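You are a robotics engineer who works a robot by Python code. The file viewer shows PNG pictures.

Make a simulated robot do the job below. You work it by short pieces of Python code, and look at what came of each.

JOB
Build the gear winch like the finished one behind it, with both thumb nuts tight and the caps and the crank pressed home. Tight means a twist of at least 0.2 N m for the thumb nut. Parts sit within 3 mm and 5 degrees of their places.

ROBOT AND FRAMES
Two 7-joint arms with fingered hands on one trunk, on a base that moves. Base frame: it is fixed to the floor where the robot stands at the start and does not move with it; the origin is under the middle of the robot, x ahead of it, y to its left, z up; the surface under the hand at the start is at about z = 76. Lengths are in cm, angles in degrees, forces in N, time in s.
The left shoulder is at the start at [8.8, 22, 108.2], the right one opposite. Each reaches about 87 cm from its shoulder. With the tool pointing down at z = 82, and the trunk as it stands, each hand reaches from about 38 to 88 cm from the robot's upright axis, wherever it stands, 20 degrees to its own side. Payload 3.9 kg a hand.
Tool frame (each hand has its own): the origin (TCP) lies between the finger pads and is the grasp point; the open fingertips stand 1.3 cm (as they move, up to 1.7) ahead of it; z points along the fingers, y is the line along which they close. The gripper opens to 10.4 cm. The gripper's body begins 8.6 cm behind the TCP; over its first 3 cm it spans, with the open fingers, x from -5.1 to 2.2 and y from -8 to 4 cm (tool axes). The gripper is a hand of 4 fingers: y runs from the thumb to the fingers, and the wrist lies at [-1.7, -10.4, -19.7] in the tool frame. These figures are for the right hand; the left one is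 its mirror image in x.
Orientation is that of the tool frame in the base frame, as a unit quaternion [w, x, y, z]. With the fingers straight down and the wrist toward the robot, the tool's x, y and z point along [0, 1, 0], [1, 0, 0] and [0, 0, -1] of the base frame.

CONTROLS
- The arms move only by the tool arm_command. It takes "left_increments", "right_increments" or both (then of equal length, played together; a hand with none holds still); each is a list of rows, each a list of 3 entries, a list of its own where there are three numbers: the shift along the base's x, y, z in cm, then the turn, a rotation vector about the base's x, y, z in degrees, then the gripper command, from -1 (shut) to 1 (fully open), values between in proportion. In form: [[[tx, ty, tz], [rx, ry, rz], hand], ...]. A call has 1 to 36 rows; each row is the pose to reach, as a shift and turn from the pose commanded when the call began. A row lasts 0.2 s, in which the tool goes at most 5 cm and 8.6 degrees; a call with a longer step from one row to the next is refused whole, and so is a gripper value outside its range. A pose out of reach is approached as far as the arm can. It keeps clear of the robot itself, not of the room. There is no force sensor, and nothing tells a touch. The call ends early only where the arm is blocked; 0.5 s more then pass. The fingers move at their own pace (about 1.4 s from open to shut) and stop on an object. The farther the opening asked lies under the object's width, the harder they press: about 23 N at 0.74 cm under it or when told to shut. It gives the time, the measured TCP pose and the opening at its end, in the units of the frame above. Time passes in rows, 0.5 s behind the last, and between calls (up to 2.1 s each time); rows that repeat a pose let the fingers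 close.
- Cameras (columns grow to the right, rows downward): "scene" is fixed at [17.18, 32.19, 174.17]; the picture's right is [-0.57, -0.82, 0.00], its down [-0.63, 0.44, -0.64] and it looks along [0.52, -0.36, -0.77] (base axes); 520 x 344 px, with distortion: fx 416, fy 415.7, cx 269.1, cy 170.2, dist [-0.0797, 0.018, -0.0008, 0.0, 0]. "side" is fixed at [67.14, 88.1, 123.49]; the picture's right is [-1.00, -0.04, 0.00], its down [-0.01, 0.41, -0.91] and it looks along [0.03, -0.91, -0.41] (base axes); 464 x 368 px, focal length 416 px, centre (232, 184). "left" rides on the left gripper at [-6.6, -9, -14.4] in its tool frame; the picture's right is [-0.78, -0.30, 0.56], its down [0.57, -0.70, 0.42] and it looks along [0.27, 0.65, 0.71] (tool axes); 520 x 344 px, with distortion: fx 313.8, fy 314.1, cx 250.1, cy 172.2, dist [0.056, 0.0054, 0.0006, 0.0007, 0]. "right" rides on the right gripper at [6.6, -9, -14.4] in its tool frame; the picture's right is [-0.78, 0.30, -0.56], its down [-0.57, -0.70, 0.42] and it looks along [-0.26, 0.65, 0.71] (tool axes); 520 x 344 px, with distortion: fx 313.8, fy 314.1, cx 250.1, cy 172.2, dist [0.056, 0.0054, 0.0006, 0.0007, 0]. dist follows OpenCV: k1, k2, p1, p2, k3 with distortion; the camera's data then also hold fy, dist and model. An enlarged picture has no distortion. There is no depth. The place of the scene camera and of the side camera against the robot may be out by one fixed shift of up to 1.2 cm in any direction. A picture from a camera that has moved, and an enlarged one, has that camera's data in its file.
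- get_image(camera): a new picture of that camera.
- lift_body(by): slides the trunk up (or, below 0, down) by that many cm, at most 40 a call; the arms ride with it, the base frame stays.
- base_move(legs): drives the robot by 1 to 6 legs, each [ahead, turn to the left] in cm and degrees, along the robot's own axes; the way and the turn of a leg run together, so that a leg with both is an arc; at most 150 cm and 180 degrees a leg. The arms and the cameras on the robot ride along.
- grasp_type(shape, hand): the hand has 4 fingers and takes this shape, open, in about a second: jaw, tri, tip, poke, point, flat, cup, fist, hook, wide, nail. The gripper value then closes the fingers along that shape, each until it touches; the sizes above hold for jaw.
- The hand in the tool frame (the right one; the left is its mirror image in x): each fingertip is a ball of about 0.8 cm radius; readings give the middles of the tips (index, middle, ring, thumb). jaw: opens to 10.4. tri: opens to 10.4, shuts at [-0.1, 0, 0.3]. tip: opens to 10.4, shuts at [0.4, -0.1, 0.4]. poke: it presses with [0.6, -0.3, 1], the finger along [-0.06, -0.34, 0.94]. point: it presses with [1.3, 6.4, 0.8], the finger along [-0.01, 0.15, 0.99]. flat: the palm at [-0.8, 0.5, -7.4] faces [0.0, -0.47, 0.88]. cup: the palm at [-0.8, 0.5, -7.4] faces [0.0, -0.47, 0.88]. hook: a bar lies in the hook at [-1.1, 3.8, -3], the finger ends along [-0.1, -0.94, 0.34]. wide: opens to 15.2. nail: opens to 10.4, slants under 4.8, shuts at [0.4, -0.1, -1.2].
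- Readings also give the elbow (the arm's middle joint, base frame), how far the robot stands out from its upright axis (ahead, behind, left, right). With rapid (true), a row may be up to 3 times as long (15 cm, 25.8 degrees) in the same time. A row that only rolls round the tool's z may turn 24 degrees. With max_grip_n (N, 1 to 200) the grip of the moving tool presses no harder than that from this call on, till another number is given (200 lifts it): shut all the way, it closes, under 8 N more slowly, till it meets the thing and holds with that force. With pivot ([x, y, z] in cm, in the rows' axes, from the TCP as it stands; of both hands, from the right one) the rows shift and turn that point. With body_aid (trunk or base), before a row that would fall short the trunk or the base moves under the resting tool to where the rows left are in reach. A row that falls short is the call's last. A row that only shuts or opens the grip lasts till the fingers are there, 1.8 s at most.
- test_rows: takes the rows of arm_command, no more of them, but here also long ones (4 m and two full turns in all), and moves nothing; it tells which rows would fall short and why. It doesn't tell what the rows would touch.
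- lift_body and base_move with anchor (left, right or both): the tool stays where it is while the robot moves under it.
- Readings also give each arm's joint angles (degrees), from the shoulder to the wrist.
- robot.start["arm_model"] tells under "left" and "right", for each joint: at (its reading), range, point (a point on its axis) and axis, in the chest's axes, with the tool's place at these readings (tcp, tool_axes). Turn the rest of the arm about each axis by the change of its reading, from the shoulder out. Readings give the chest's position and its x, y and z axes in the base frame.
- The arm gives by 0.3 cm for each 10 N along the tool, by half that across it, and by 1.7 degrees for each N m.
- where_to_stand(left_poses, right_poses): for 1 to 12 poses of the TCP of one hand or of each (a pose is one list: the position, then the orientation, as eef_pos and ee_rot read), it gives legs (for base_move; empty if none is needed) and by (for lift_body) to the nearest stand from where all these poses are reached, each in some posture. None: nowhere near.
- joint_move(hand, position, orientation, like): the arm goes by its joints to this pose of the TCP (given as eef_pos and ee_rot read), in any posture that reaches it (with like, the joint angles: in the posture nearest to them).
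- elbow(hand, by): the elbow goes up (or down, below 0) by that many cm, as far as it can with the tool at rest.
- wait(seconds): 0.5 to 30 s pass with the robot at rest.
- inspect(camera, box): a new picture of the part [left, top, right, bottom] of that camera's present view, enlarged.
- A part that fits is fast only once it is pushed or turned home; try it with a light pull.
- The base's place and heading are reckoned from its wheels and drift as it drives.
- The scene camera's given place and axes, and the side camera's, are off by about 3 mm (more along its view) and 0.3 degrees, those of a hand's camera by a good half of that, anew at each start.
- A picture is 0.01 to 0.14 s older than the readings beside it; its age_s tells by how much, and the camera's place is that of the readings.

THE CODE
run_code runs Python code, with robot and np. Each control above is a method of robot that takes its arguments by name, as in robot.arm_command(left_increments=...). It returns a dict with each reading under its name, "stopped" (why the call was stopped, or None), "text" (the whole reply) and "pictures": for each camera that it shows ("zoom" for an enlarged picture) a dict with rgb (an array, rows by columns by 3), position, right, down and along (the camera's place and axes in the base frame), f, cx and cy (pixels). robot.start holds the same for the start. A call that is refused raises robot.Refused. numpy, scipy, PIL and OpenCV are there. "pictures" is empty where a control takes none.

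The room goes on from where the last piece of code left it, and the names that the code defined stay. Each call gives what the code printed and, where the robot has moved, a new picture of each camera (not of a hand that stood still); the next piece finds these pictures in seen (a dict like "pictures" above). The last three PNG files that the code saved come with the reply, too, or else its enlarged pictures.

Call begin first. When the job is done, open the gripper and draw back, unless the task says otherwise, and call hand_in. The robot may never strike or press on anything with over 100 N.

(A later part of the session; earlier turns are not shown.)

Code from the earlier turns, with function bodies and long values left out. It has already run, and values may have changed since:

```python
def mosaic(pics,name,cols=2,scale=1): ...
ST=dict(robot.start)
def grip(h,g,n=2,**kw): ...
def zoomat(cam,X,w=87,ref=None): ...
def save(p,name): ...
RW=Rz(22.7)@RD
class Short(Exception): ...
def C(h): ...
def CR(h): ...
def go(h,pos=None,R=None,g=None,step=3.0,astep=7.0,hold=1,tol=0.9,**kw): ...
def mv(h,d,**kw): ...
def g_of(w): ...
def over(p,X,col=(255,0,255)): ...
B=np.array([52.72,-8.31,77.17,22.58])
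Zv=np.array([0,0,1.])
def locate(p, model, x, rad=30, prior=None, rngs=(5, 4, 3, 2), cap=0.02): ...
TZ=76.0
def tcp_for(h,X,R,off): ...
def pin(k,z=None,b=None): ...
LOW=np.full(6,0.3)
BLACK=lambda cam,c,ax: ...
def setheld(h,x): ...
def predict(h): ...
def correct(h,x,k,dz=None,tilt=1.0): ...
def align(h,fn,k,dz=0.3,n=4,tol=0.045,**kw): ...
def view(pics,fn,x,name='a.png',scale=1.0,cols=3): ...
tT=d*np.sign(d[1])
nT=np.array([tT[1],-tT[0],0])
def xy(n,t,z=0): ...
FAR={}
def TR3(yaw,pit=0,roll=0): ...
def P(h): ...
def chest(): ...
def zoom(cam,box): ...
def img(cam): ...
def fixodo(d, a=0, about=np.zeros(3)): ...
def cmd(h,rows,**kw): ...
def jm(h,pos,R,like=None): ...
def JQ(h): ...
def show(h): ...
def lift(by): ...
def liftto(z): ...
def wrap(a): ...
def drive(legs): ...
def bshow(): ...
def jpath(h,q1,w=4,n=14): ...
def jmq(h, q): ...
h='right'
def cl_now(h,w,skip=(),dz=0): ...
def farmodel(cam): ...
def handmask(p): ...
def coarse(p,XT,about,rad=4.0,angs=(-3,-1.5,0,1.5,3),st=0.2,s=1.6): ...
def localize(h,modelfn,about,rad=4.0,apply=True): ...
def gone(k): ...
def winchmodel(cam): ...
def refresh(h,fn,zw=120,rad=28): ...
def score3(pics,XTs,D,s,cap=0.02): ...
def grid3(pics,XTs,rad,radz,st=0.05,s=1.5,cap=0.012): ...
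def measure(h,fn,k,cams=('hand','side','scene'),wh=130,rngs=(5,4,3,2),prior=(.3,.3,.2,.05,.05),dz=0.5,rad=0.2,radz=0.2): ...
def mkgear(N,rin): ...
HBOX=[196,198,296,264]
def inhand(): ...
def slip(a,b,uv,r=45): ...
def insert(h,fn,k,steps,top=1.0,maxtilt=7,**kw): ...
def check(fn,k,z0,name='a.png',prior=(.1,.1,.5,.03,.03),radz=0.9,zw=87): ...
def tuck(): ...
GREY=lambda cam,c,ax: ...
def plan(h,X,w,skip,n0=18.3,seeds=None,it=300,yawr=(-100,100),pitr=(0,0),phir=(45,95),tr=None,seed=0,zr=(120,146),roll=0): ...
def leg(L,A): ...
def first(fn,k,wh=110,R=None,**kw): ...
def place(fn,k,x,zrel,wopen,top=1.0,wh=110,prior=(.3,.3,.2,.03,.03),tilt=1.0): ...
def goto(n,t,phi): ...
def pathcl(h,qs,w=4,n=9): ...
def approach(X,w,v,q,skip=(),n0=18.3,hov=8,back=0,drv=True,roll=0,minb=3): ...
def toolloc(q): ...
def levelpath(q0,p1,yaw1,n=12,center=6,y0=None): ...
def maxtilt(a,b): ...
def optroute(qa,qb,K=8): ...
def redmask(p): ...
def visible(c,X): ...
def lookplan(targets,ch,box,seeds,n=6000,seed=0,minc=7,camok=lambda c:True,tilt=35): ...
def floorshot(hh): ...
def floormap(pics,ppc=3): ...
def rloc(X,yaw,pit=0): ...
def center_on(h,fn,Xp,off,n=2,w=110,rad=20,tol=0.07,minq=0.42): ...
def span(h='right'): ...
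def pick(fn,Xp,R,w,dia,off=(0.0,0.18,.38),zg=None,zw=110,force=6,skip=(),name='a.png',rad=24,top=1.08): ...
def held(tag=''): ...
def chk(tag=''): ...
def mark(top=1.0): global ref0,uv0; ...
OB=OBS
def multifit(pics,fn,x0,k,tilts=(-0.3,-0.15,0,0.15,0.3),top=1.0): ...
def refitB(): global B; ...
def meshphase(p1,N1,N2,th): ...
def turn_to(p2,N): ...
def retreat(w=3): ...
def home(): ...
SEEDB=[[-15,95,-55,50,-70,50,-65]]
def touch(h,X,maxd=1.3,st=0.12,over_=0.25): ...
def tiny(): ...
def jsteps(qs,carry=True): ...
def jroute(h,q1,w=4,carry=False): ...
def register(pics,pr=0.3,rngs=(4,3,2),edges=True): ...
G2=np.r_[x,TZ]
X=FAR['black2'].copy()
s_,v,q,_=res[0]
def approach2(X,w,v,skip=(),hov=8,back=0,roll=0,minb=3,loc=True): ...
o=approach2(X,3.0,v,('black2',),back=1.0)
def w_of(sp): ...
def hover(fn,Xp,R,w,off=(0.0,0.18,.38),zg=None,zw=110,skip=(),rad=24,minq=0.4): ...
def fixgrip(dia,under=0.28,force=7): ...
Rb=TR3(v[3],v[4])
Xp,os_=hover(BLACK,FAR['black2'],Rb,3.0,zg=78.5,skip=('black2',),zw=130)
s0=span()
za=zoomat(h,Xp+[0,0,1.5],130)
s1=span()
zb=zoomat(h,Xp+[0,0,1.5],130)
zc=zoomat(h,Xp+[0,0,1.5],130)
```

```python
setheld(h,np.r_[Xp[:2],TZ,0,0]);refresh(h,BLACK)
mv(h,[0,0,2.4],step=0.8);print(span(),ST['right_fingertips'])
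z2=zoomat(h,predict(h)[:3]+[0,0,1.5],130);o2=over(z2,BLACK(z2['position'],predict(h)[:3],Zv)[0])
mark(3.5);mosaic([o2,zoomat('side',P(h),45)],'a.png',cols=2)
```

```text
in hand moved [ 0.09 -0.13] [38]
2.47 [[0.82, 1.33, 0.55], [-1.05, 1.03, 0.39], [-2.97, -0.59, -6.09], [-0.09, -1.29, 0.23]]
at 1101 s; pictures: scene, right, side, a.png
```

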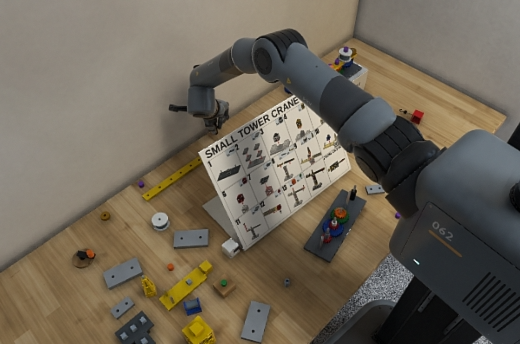

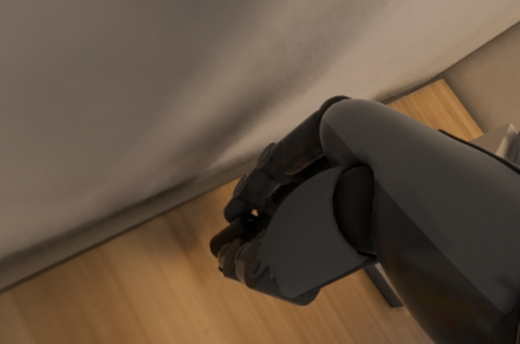

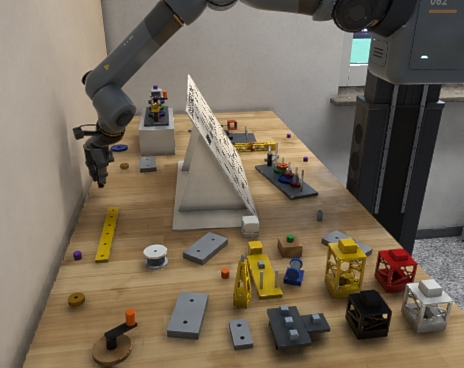

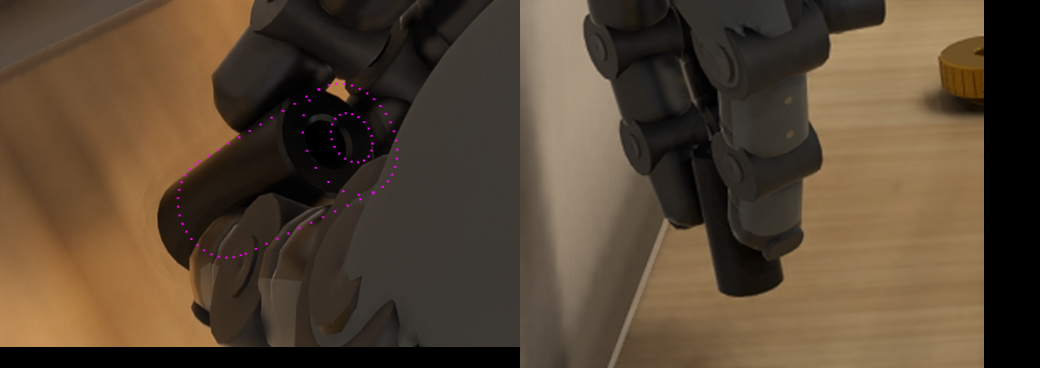

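```python
setheld(h,np.r_[C(h)+CR(h)@np.array([0,0.1,2.6]),0,0]);mark(3.5)
gone('black2');mv(h,[0,0,3]-nT*1.0,step=1.0);chk('up')
retreat();print(ST['right_fingertips'])
save(zoom(h,HBOX),'a.png')
```

```text
ok up (-3, -1, 0.3) 2.54;ascent 3.0 9.8 9.7
 ok lift (-1, 4, 0.34) 2.41; ok j0 (2, -2, 0.36) 2.43; ok j1 (-2, 0, 0.36) 2.51; ok j2 (5, -3, 0.45) 2.51; ok j3 (3, -6, 0.55) 2.41; ok j4 (-2, 5, 0.4) 2.62; ok j5 (0, -5, 0.34) 2.49; ok j6 (-2, -6, 0.34) 2.55; ok j7 (-3, -11, 0.3) 2.6;[[0.84, 1.29, 0.56], [-1.1, 1.13, 0.4], [-2.91, -0.75, -5.56], [-0.01, -1.39, 0.25]]
at 1120 s; pictures: scene, right, left, side, a.png
```

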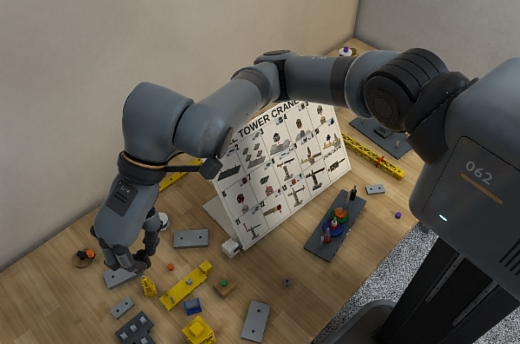

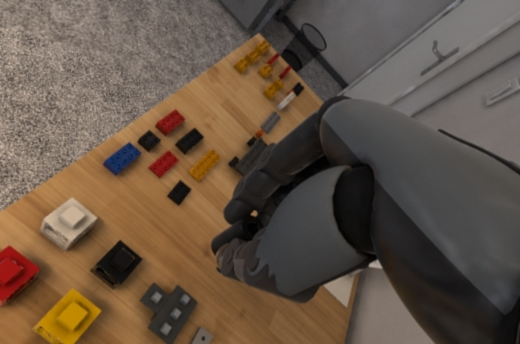

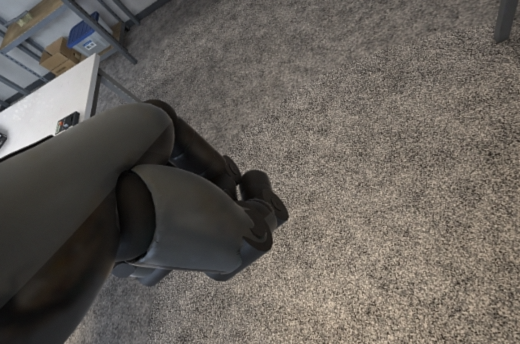

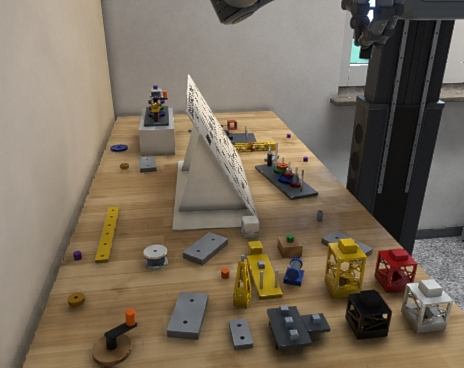

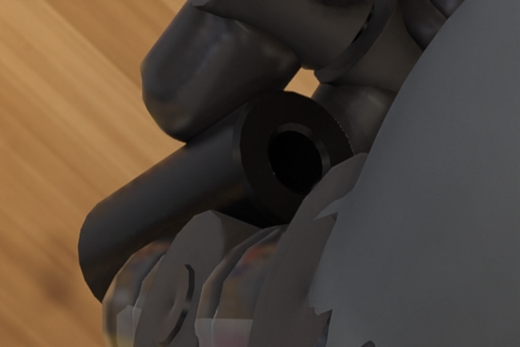

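```python
o=home();save(o,'a.png');print(ST['right_fingertips'])
```

```text
base nt [18.5 -0.5] phi 2.3 chest z 135.0
base nt [ 0.5  -0.33] phi -10.7 chest z 135.0
 ok home (-2, -13, 0.3) 2.6; loc [-0.22  0.06 -0.99] ratio 1.23 [399]
base nt [ 0.29 -1.32] phi -9.8 chest z 129.1
 loc [-0.04 -0.09 -0.26] ratio 1.36 [342]
 ok  (-2, -13, 0.27) 2.6;[[0.84, 1.29, 0.56], [-1.1, 1.13, 0.4], [-2.91, -0.75, -5.56], [-0.01, -1.39, 0.25]]
at 1137 s; pictures: scene, right, left, side, a.png
```

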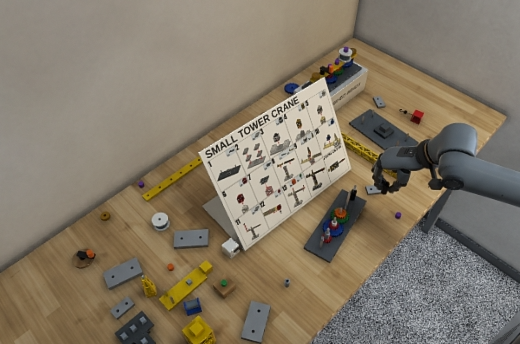

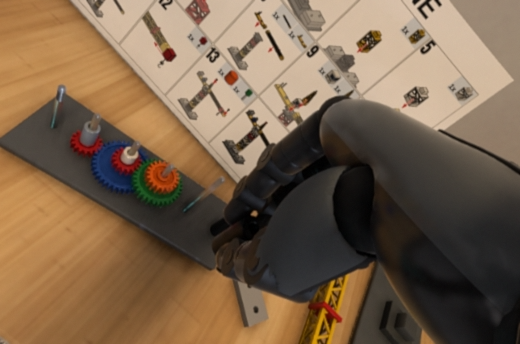

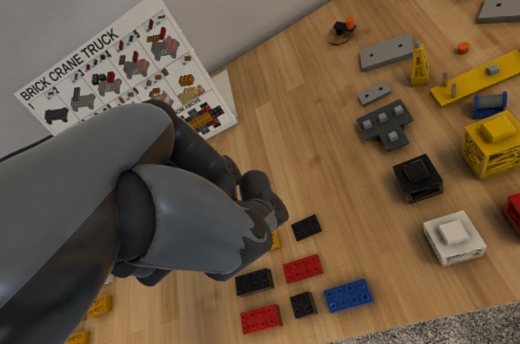

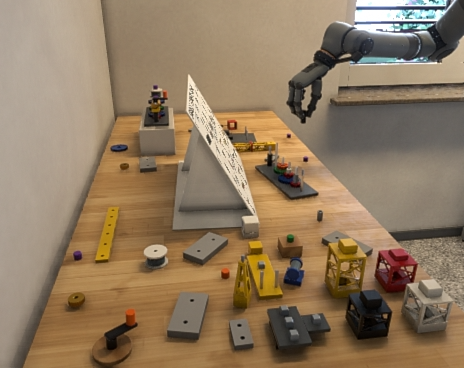

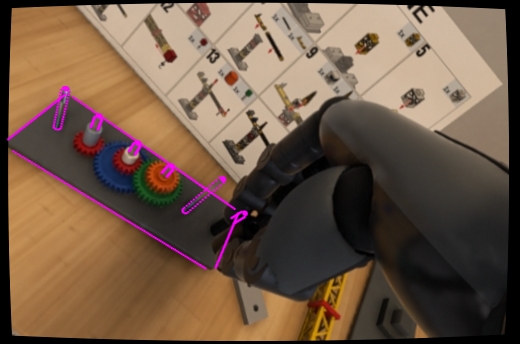

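```python
x,pics=first(BLACK,0,wh=130,R=RW,prior=(.4,.4,.3,.1,.1))
```

```text
reg [-0.13  0.08 -0.25] [45, 105]
part-pin [ 0.01 -0.06  0.72] tilt [0.4 1.9] inl [45, 60, 35]
at 1140 s; pictures: scene, right, side, a.png
```

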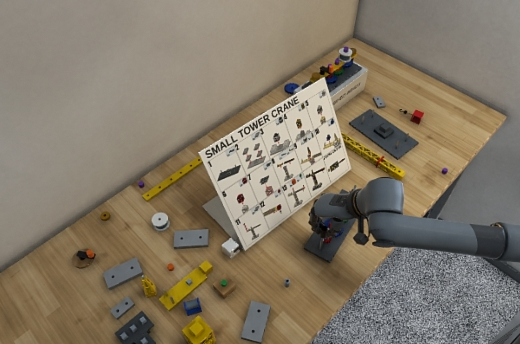

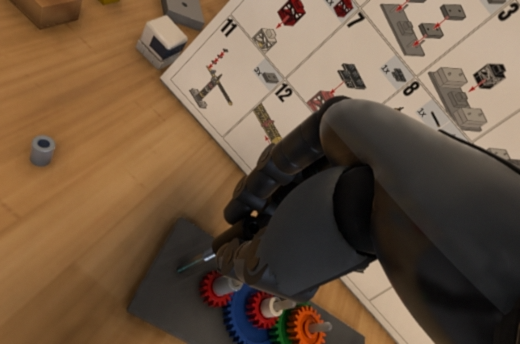

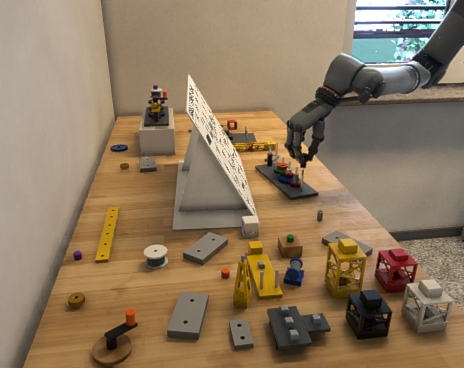

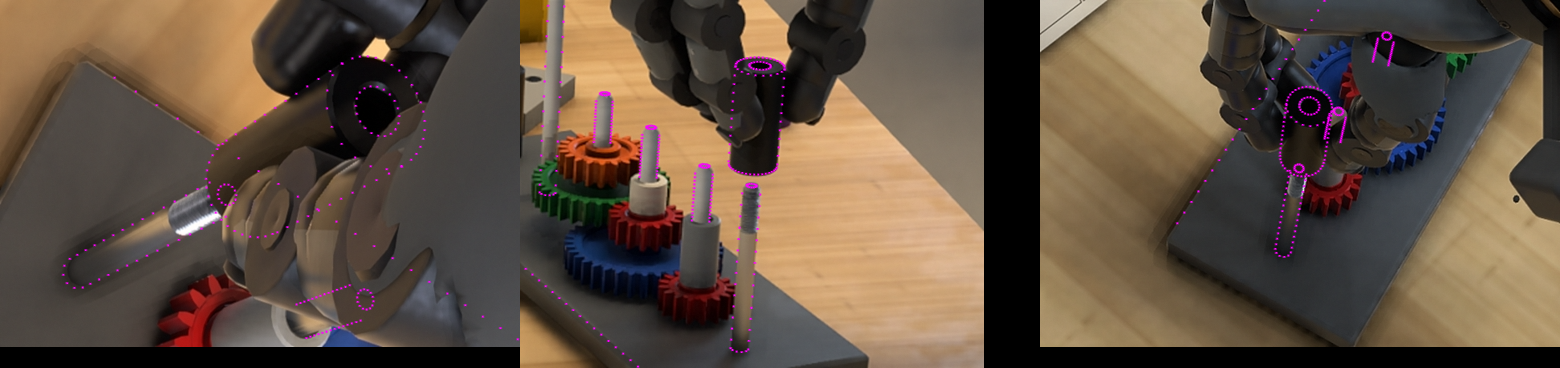

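```python
place(BLACK,0,x,0.7,2.4,top=3.5,wh=130,prior=(.3,.3,.2,.05,.05))
LOW[0]=3.7;x=check(BLACK,0,0.0);print(LOW)
```

```text
reg [([-0.16, 0.17, 0.43], [57, 91]), ([-0.0, 0.01, -0.06], [0]), ([0.08, -0.07, -0.01], [0])]
part-pin [-0.08 -0.01  0.35] tilt [-0.4  0.4] inl [32, 64, 59] 
part-pin [ 0.06 -0.    0.28] tilt [-0.4  0.5] inl [49, 59, 55] 
part-pin [-0.07  0.07  0.28] tilt [0.4 0.4] inl [44, 61, 61] 
part-pin [-0.03 -0.09  0.32] tilt [1.7 0.5] inl [34, 50, 38] 
Traceback (most recent call last):
  File "code126", line 1, in <module>
    place(BLACK,0,x,0.7,2.4,top=3.5,wh=130,prior=(.3,.3,.2,.05,.05))
    ~~~~~^^^^^^^^^^^^^^^^^^^^^^^^^^^^^^^^^^^^^^^^^^^^^^^^^^^^^^^^^^^
  File "code58", line 4, in place
    if np.hypot(*(x[:2]-pin(k)[:2]))>0.09: view(pics,fn,x);raise Short('not aligned')
                                                           ^^^^^^^^^^^^^^^^^^^^^^^^^^
Short: not aligned
at 1143 s; pictures: scene, right, side, a.png
```

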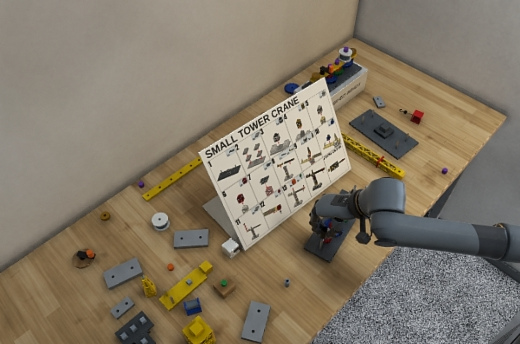

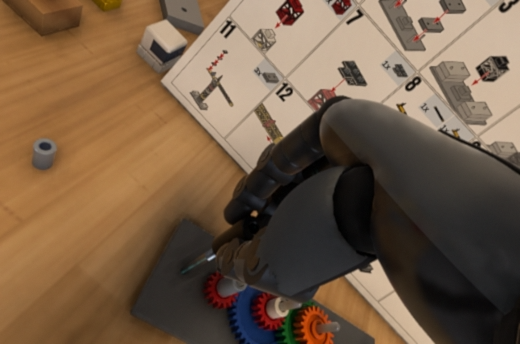

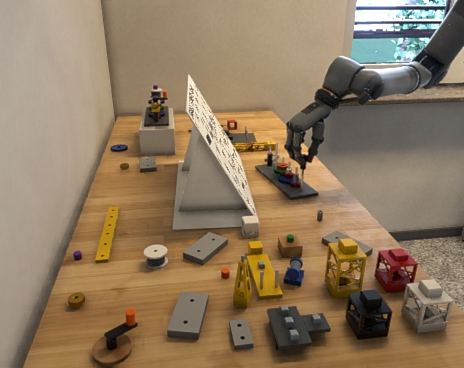

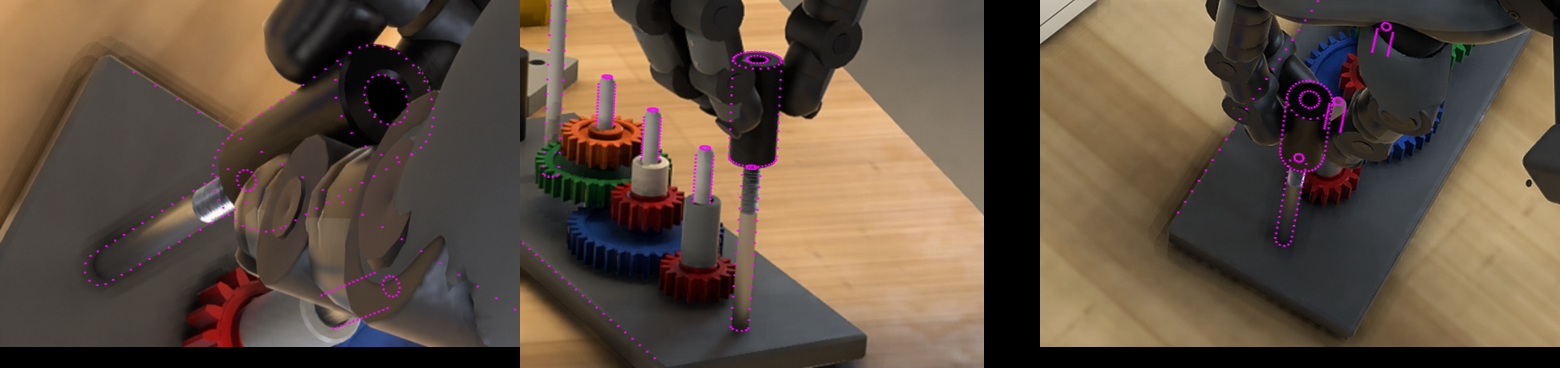

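```python
def place2(fn,k,x,zrel,wopen,top=1.0,wh=110,prior=(.3,.3,.2,.03,.03),leave=True):
    e=x[:3]-pin(k);mv(h,[-0.5*e[0],-0.5*e[1],0],hold=1)
    x,pics=insert(h,fn,k,(x[2]-pin(k)[2]+0.25,0.4,0.6),top=top,wh=wh,prior=prior)
    rest=x[2]-(B[2]+zrel);n=int(np.ceil(rest/1.7))
    if rest>0.2: x,pics=insert(h,fn,k,[rest/n]*n,top=top,wh=wh,prior=prior)
    grip(h,g_of(wopen),3)
    if leave: go(h,[C(h)[0],C(h)[1],91],step=2);go(h,[50,-20,91],RW)
x=predict(h)
place2(BLACK,0,x,0.7,2.4,top=3.5,wh=130,prior=(.3,.3,.2,.05,.05))
LOW[0]=3.7;x=check(BLACK,0,0.0);print(LOW)
```

```text
slip px (1, -1, 0.89) dz -0.03  reg [([-0.36, 0.08, 0.39], [65, 99]), ([-0.0, 0.01, -0.06], [0]), ([0.08, -0.07, -0.01], [0])]
part-pin [ 0.01 -0.04 -0.19] tilt [1.6 0.5] inl [39, 58, 44] 
 slip px (1, -2, 0.75) dz -0.09 part-pin [ 0.04 -0.   -0.6 ] tilt [3.2 0.5] inl [36, 46, 27] 
 slip px (1, -1, 0.8) dz -0.12 part-pin [ 0.01  0.04 -1.22] tilt [1.2 0.9] inl [46, 57, 57] 
 slip px (-1, 3, 0.76) dz -0.11 part-pin [ 0.02 -0.01 -2.53] tilt [2.2 0.5] inl [37, 49, 42] 
 slip px (-132, 51, 0.27) dz -0.14 part-pin [-0.01  0.03 -3.92] tilt [1.2 0.2] inl [33, 45, 51] 
 slip px (-132, 52, 0.29) dz -0.16  reg [([0.5, 0.36, -0.22], [63, 55]), ([-0.0, 0.01, -0.06], [0]), ([0.08, -0.07, -0.01], [0])]
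part-pin [ 0.04 -0.05 -5.24] tilt [ 0.3 -1.5] inl [24, 55, 49] 
part-pin [-0.01 -0.03 -5.96] tilt [0.7 0.4] inl [47, 55, 31] 
height above plate 0.04 wanted 0.0
[3.7  3.45 3.6  3.6  0.3  3.7 ]
at 1154 s; pictures: scene, right, side, a.png
```

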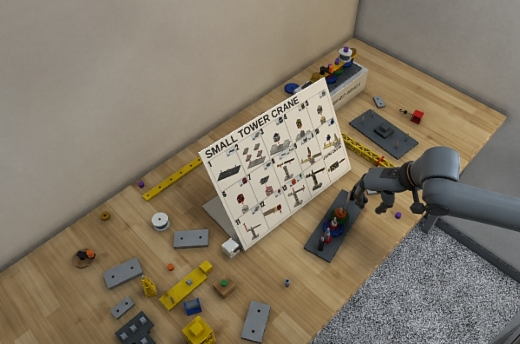

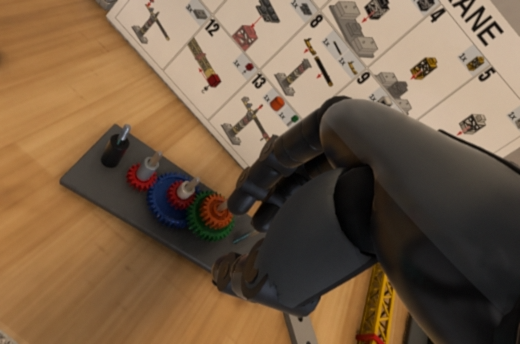

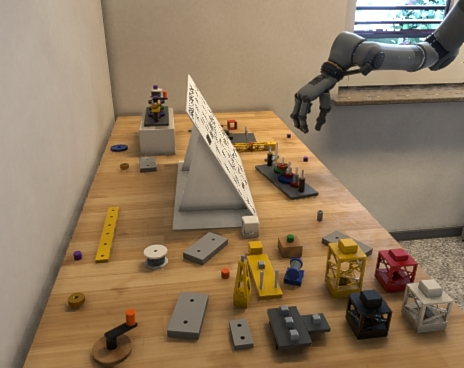

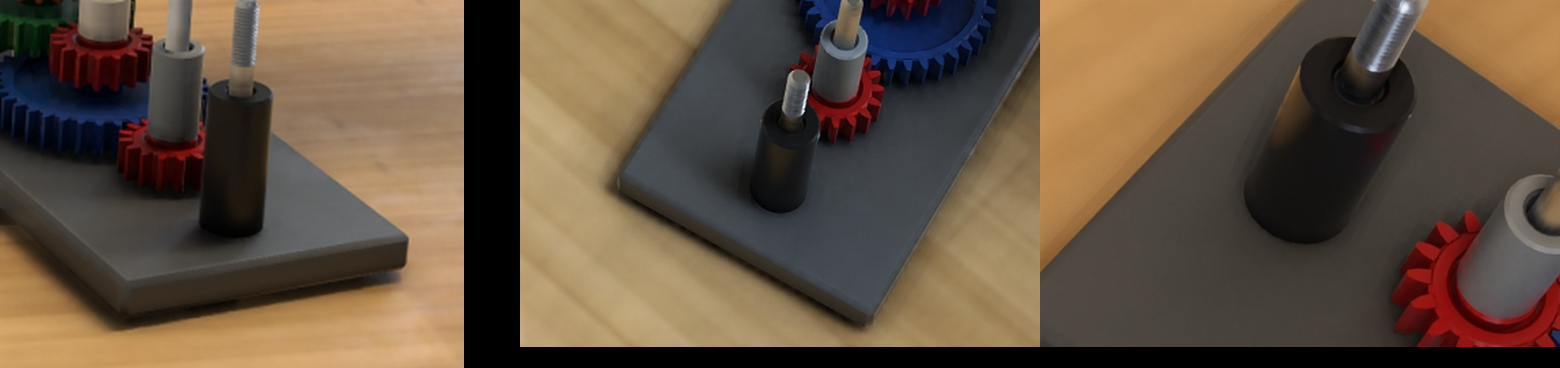

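```python
go(h,[G2[0]-0.3,G2[1]-0.2,91],RW,g=g_of(2.8))
z=zoomat(h,G2+[0,0,1],130);x,q=locate(z,lambda x,p:GREY(p['position'],np.array([x[0],x[1],TZ]),Zv),G2[:2],70);print(x,q);G2=np.r_[x,TZ]
Xp,os_=hover(GREY,G2,RW,2.8,zg=77.9,zw=110)
mosaic(os_,'a.png',cols=2);print(P(h),Xp)
```

```text
[50.22  4.43] [78]
 seen [-0.27  0.06] [74]
 clear (50.1, 8.3, 'winch', 8.8)
 part [50.26  4.28] [50] off [-0.31  0.2 ]
 part [50.18  4.3 ] [53] off [ 0.05 -0.06]
 part [50.14  4.31] [54] off [ 0.04 -0.06]
[50.28  4.36 77.77] [50.14  4.31 76.  ]
at 1161 s; pictures: scene, right, side, a.png
```

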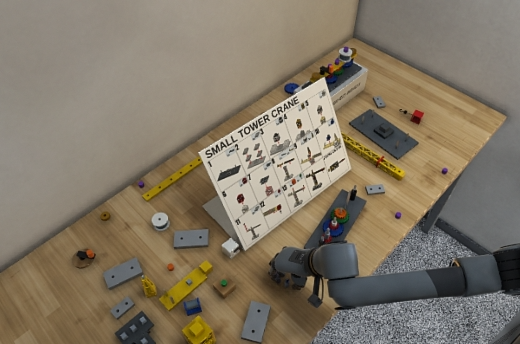

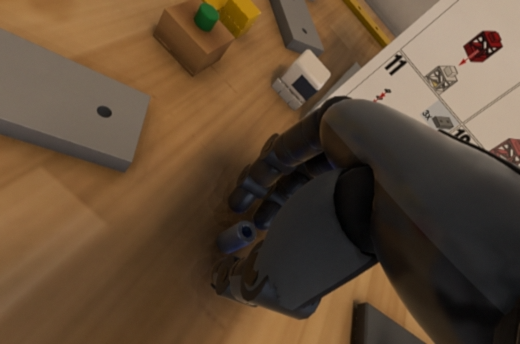

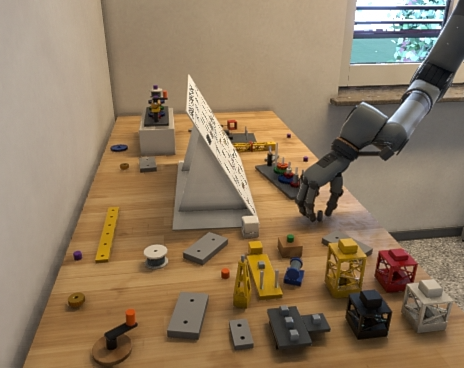

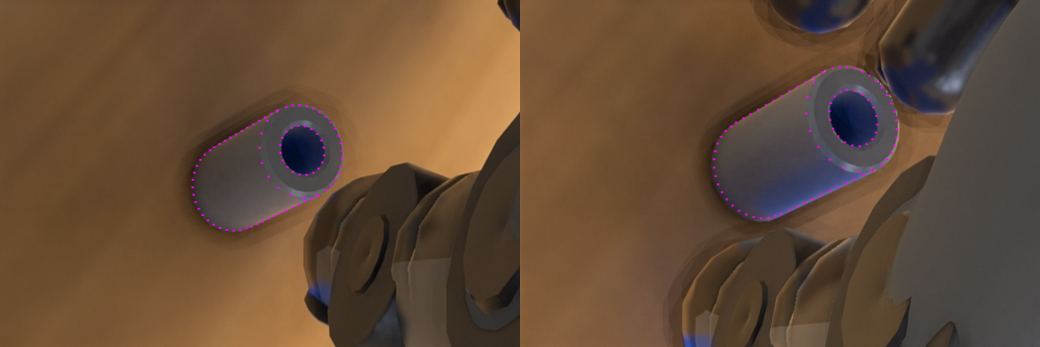

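```python
grip(h,g_of(1.6),1,max_grip_n=6);grip(h,g_of(w_of(1.85)),4,max_grip_n=6);print(span(),ST['right_fingertips'])
setheld(h,np.r_[Xp[:2],TZ,0,0]);mv(h,[0,0,2.4],step=0.8);print(span(),ST['right_fingertips'])
z2=zoomat(h,predict(h)[:3]+[0,0,1.2],110);o2=over(z2,GREY(z2['position'],predict(h)[:3],Zv)[0])
mosaic([o2,zoomat('side',P(h),40)],'a.png',cols=2)
```

```text
2.1 [[0.77, 1.14, 0.45], [-1.1, 0.76, 0.21], [-3.03, -0.7, -6.18], [-0.14, -1.15, 0.32]]
1.95 [[0.77, 1.14, 0.45], [-1.1, 0.76, 0.21], [-2.96, -0.47, -6.31], [0.04, -1.0, 0.22]]
at 1165 s; pictures: scene, right, side, a.png
```

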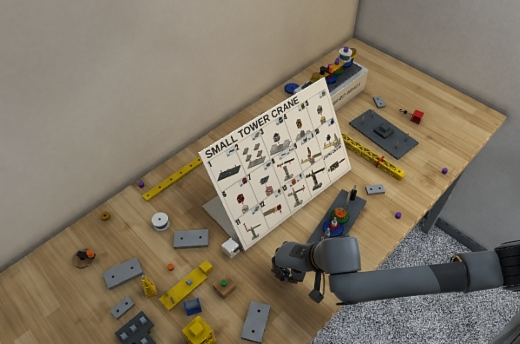

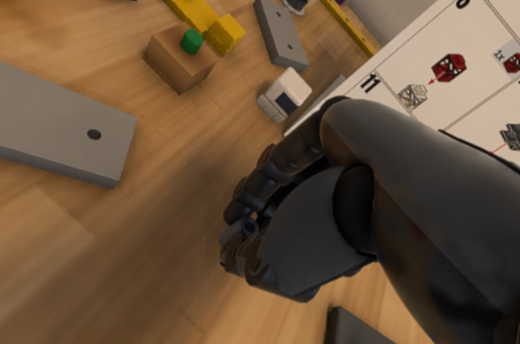

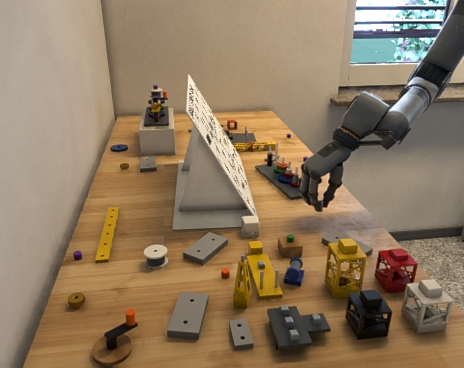

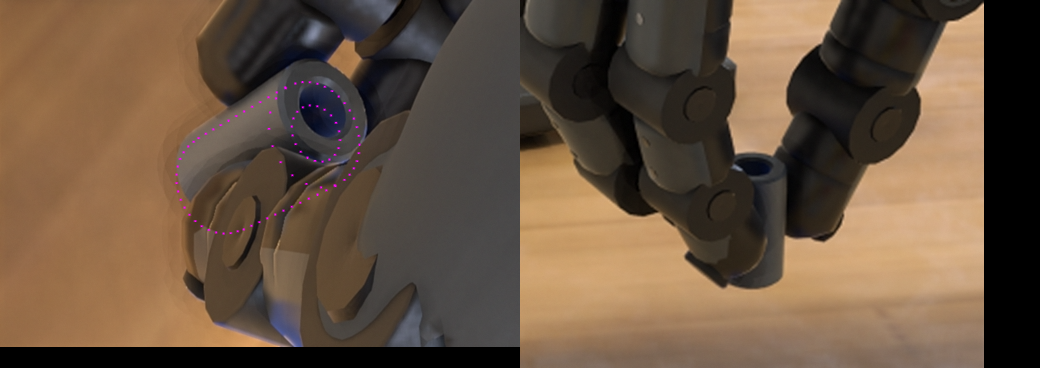

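```python
refresh(h,GREY);go(h,[C(h)[0],C(h)[1],91],step=2)
x,pics=first(GREY,4,wh=110,R=RW,prior=(.4,.4,.3,.08,.08));print(span())
```

```text
in hand moved [0.44 0.05] [36]
 reg [ 0.15 -0.03 -0.01] [46, 232]
part-pin [-0.77  0.13  1.02] tilt [4.8 0.9] inl [63, 42, 27] 
2.27
at 1171 s; pictures: scene, right, side, a.png
```

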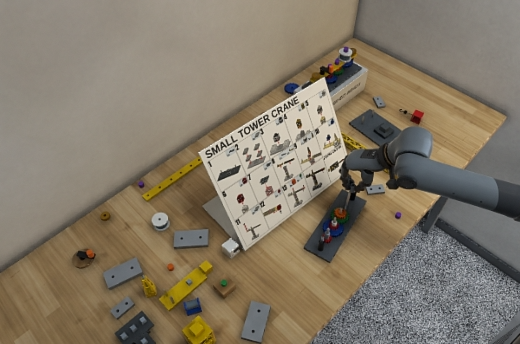

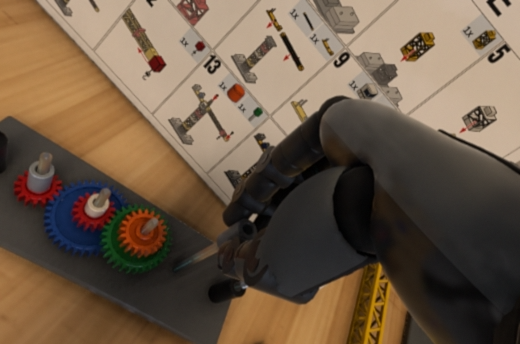

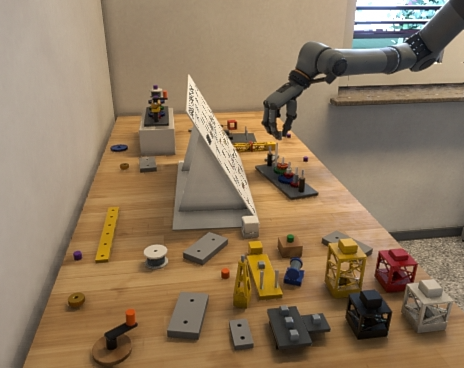

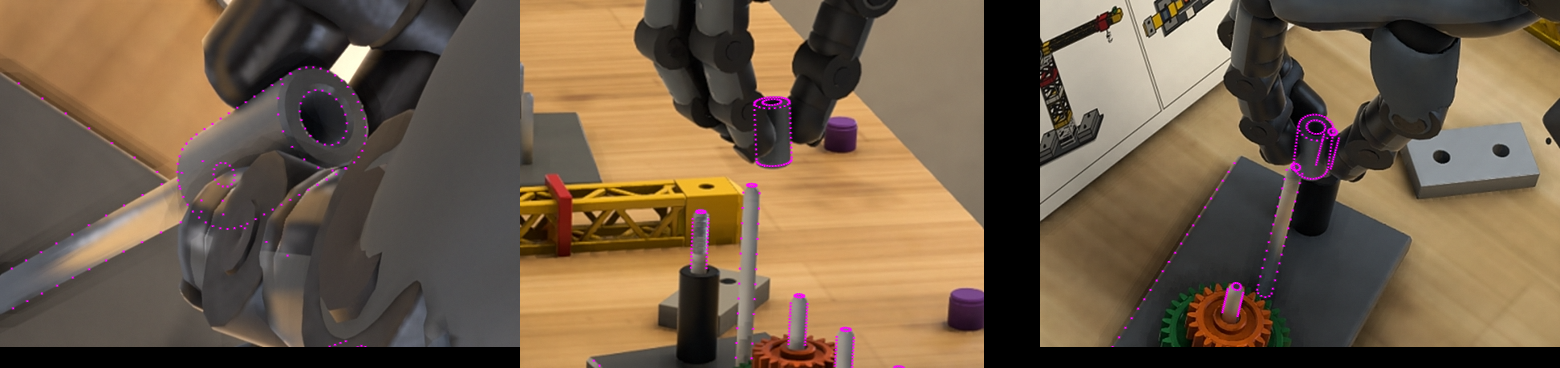

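```python
correct(h,x,4,0.5);x,pics=align(h,GREY,4,wh=110,prior=(.3,.3,.2,.05,.05),tol=0.07,n=4);view(pics,GREY,x)
```

```text
part-pin [ 0.04 -0.02  0.52] tilt [-0.9 -1.1] inl [55, 33, 31] 
part-pin [0.04 0.07 0.22] tilt [1.1 0.4] inl [30, 45, 47] 
part-pin [-0.11 -0.04  0.26] tilt [-2.5 -0.9] inl [22, 53, 54] 
part-pin [-0.05  0.05  0.31] tilt [-1.7 -1.4] inl [54, 43, 25]
at 1175 s; pictures: scene, right, side, a.png
```

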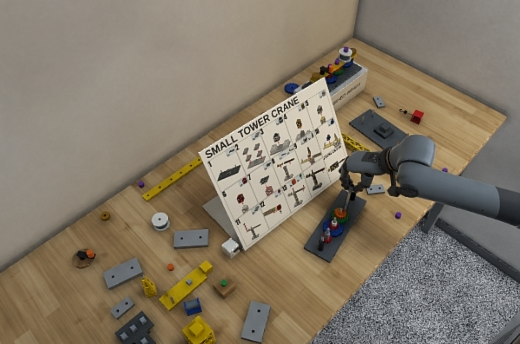

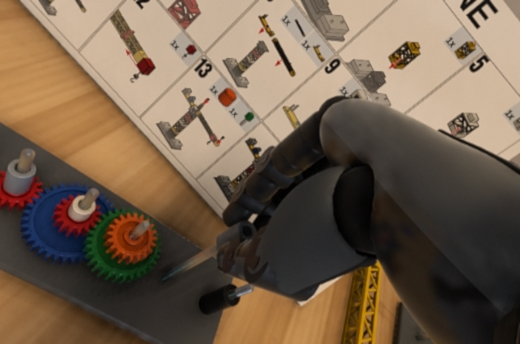

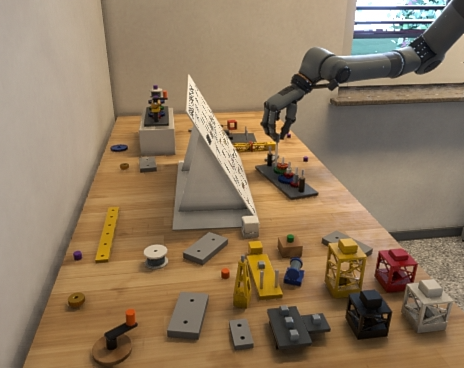

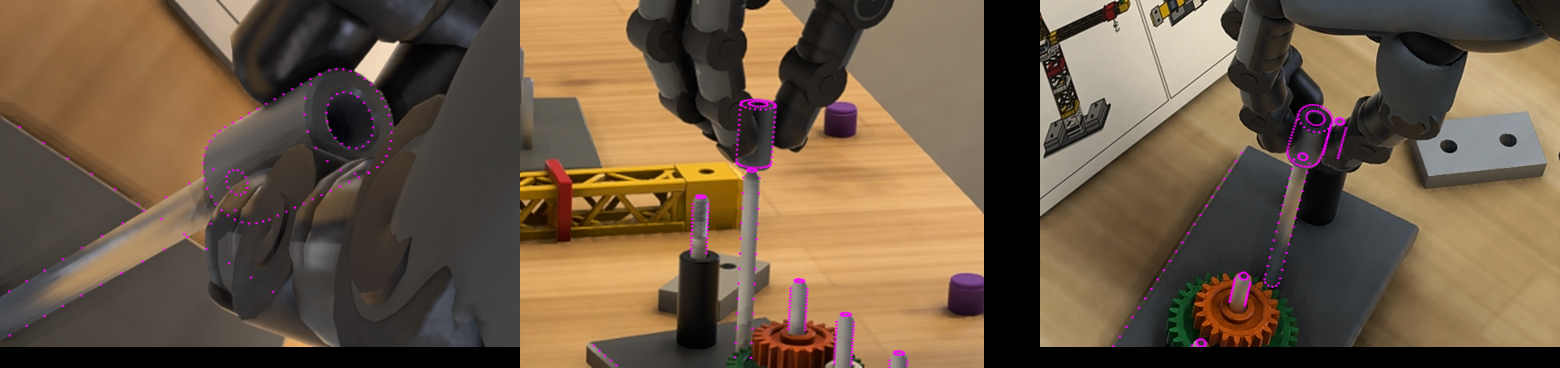

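```python
place2(GREY,4,x,1.7,2.0,top=2.3,wh=110,prior=(.3,.3,.2,.04,.04))
LOW[4]=2.5;x=check(GREY,4,0.0,zw=100)
```

```text
slip px (-1, 3, 0.48) dz -0.04 part-pin [ 0.02  0.01 -0.09] tilt [ 0.3 -0.4] inl [57, 38, 24] 
 slip px (1, 8, 0.62) dz -0.09 part-pin [-0.05 -0.04 -0.55] tilt [ 1.9 -1.9] inl [52, 38, 27] 
 slip px (-2, 8, 0.41) dz -0.07 part-pin [ 0.01  0.02 -1.22] tilt [ 1.  -2.7] inl [48, 40, 24] 
 slip px (3, -5, 0.56) dz -0.16 part-pin [-0.06 -0.01 -2.54] tilt [ 1.2 -2. ] inl [33, 35, 41] 
 slip px (1, -3, 0.45) dz -0.15 part-pin [-0.02  0.04 -4.01] tilt [ 0.2 -1.9] inl [49, 27, 31] 
 slip px (-155, -39, 0.4) dz -0.06 part-pin [-0.02 -0.03 -5.32] tilt [ 1.1 -3.6] inl [28, 37, 52] 
 slip px (-128, -92, 0.39) dz -0.08  reg [([0.34, 0.03, -0.21], [8, 116]), ([-0.0, 0.01, -0.06], [0]), ([0.08, -0.07, -0.01], [0])]
part-pin [-0.03 -0.02 -6.7 ] tilt [ 0.1 -2.8] inl [25, 30, 55] 
part-pin [-0.03  0.02 -8.21] tilt [ 1.2 -0.6] inl [34, 42, 61] 
height above plate 0.19 wanted 0.0
at 1189 s; pictures: scene, right, side, a.png
```

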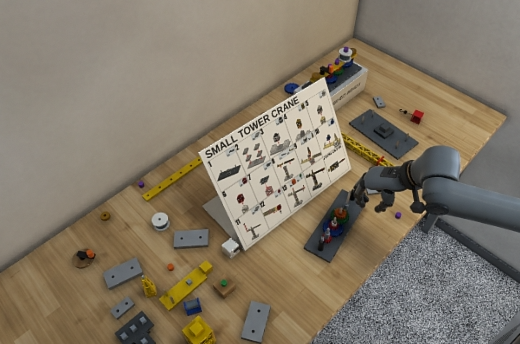

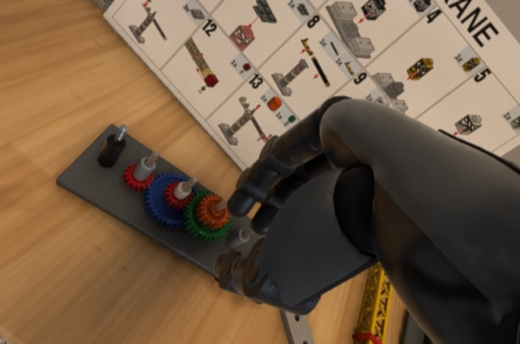

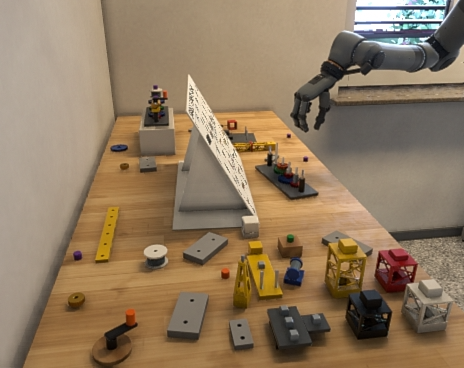

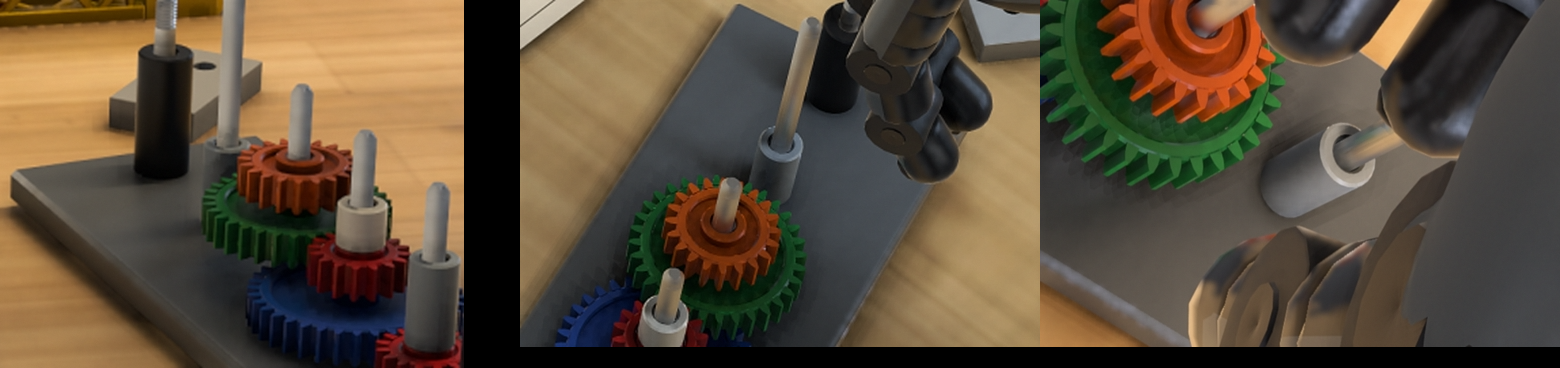

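```python
for k_ in ('box','plate','blueB','nutB'):
    o=OB[k_];o=np.array(o);print(k_,o.shape,np.c_[o[:,:3]@nT,o[:,:3]@tT,o[:,2]].min(0),np.c_[o[:,:3]@nT,o[:,:3]@tT,o[:,2]].max(0))
print(ST.get('stands_out'),[k for k in ST.keys()])
X=FAR['blueB'].copy();X[2]=77.4
for roll in (0,-5,-10,5):
    for pit in ((0,0),(-10,10)):
        r_=plan(h,X,6.8,('blueB',),seeds=SEEDB,it=400,phir=(55,95),tr=(-66,-35),roll=roll,pitr=pit,yawr=(-100,-20));print(roll,r_)
tiny()
```

```text
box (3297, 3) [ 81.  -80.5  76. ] [ 92.2 -53.3  95. ]
plate (230, 3) [ 87. -49.  76.] [ 92.4 -39.6  77.3]
blueB (49, 3) [ 96.82 -63.59  76.  ] [102.42 -57.99  77.1 ]
nutB (65, 3) [ 95.06 -44.7   76.  ] [ 97.81 -41.95  77.4 ]
None ['stopped', 'text', 'clock', 'left_eef_pos', 'left_ee_rot', 'left_opening', 'left_shape', 'left_fingertips', 'left_joint angles', 'left_elbow', 'right_eef_pos', 'right_ee_rot', 'right_opening', 'right_shape', 'right_fingertips', 'right_joint angles', 'right_elbow', 'trunk travel left (down, up)', 'robot x, y, heading', 'stands out', 'chest position', 'chest axes', 'pictures', 'arm_model', "right joints allow a turn about the tool's z of", 'right hand out of reach, approached as far as the arm can', "left joints allow a turn about the tool's z of", 'left hand out of reach, approached as far as the arm can']
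0 [(np.float64(1.7), array([-46. ,  65. , 125.2, -71.6,   0. ]), array([   5.,   79.,  -46.,   37., -105.,   59.,  -75.]), (0.5, 3.0, 'box', 1.7))]
0 [(np.float64(2.3), array([-47.2,  66.3, 124.6, -72.8,   6.4]), array([   7.,   79.,  -48.,   38., -112.,   65.,  -68.]), (0.7, 2.7, 'box', 2.5))]
-5 [(np.float64(2.2), array([-50.3,  55. , 124.6, -64.9,   0. ]), array([  27.,   68.,  -44.,   34., -126.,   70.,  -83.]), (0.7, 4.0, 'box', 2.2))]
-5 [(np.float64(2.7), array([-47. ,  62.9, 124. , -66.8,   6.5]), array([  14.,   77.,  -48.,   38., -117.,   67.,  -76.]), (0.9, 3.5, 'box', 2.9))]
-10 [(np.float64(2.9), array([-54.7,  62.6, 120.5, -58.5,   0. ]), array([  21.,   79.,  -50.,   42., -114.,   73.,  -86.]), (1.0, 3.9, 'box', 2.9))]
-10 [(np.float64(3.3), array([-50. ,  64.8, 122.1, -61.6,   6.2]), array([  10.,   77.,  -38.,   40., -123.,   73.,  -83.]), (1.0, 4.1, 'box', 3.5))]
5 [(np.float64(1.3), array([-63.8,  65.9, 123.5, -78.6,   0. ]), array([  28.,   71.,  -53.,   35., -116.,   75.,  -57.]), (0.4, 2.0, 'box', 1.3))]
5 [(np.float64(1.8), array([-58.9,  93.6, 123.5, -78.9,   4.4]), array([-21.,  85., -65.,  36., -61.,  52., -64.]), (0.6, 1.9, 'box', 1.9))]
at 1189 s; pictures: t.png
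```

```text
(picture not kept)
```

```python
o=np.array(OB['box']);o=np.c_[o[:,:3]@nT,o[:,:3]@tT,o[:,2]]
for z0 in range(76,96,2):
    m=(o[:,2]>=z0)&(o[:,2]<z0+2)
    if m.any(): print(z0,o[m].min(0),o[m].max(0))
za=zoomat('side',xy(92,-58,85),90);zb=zoomat('scene',xy(90,-62,84),120)
mosaic([za,zb,over(za,np.array(OB['box'])[::9,:3])],'a.png',cols=3);print(ST['stands out'])
```

```text
76 [ 81.  -80.5  76. ] [ 92.2 -53.3  77.5]
78 [ 81.   -80.5   78.25] [ 92.2  -53.3   79.75]
80 [ 81.  -80.5  80.5] [ 92.2  -53.3   81.25]
82 [ 81.  -80.5  82. ] [ 92.2 -53.3  83.5]
84 [ 81.   -80.5   84.25] [ 92.2  -53.3   85.77]
86 [ 83.   -78.    86.54] [ 89.7  -56.    87.31]
88 [ 83.   -78.    88.08] [ 89.7  -56.    89.62]
90 [ 83.   -78.    90.38] [ 89.7  -56.    91.92]
92 [ 83.   -78.    92.69] [ 89.7  -56.    93.46]
94 [ 83.   -78.    94.23] [ 89.7 -56.   95. ]
[55.2, 24.4, 55.2, 49.7]
at 1189 s; pictures: a.png
```

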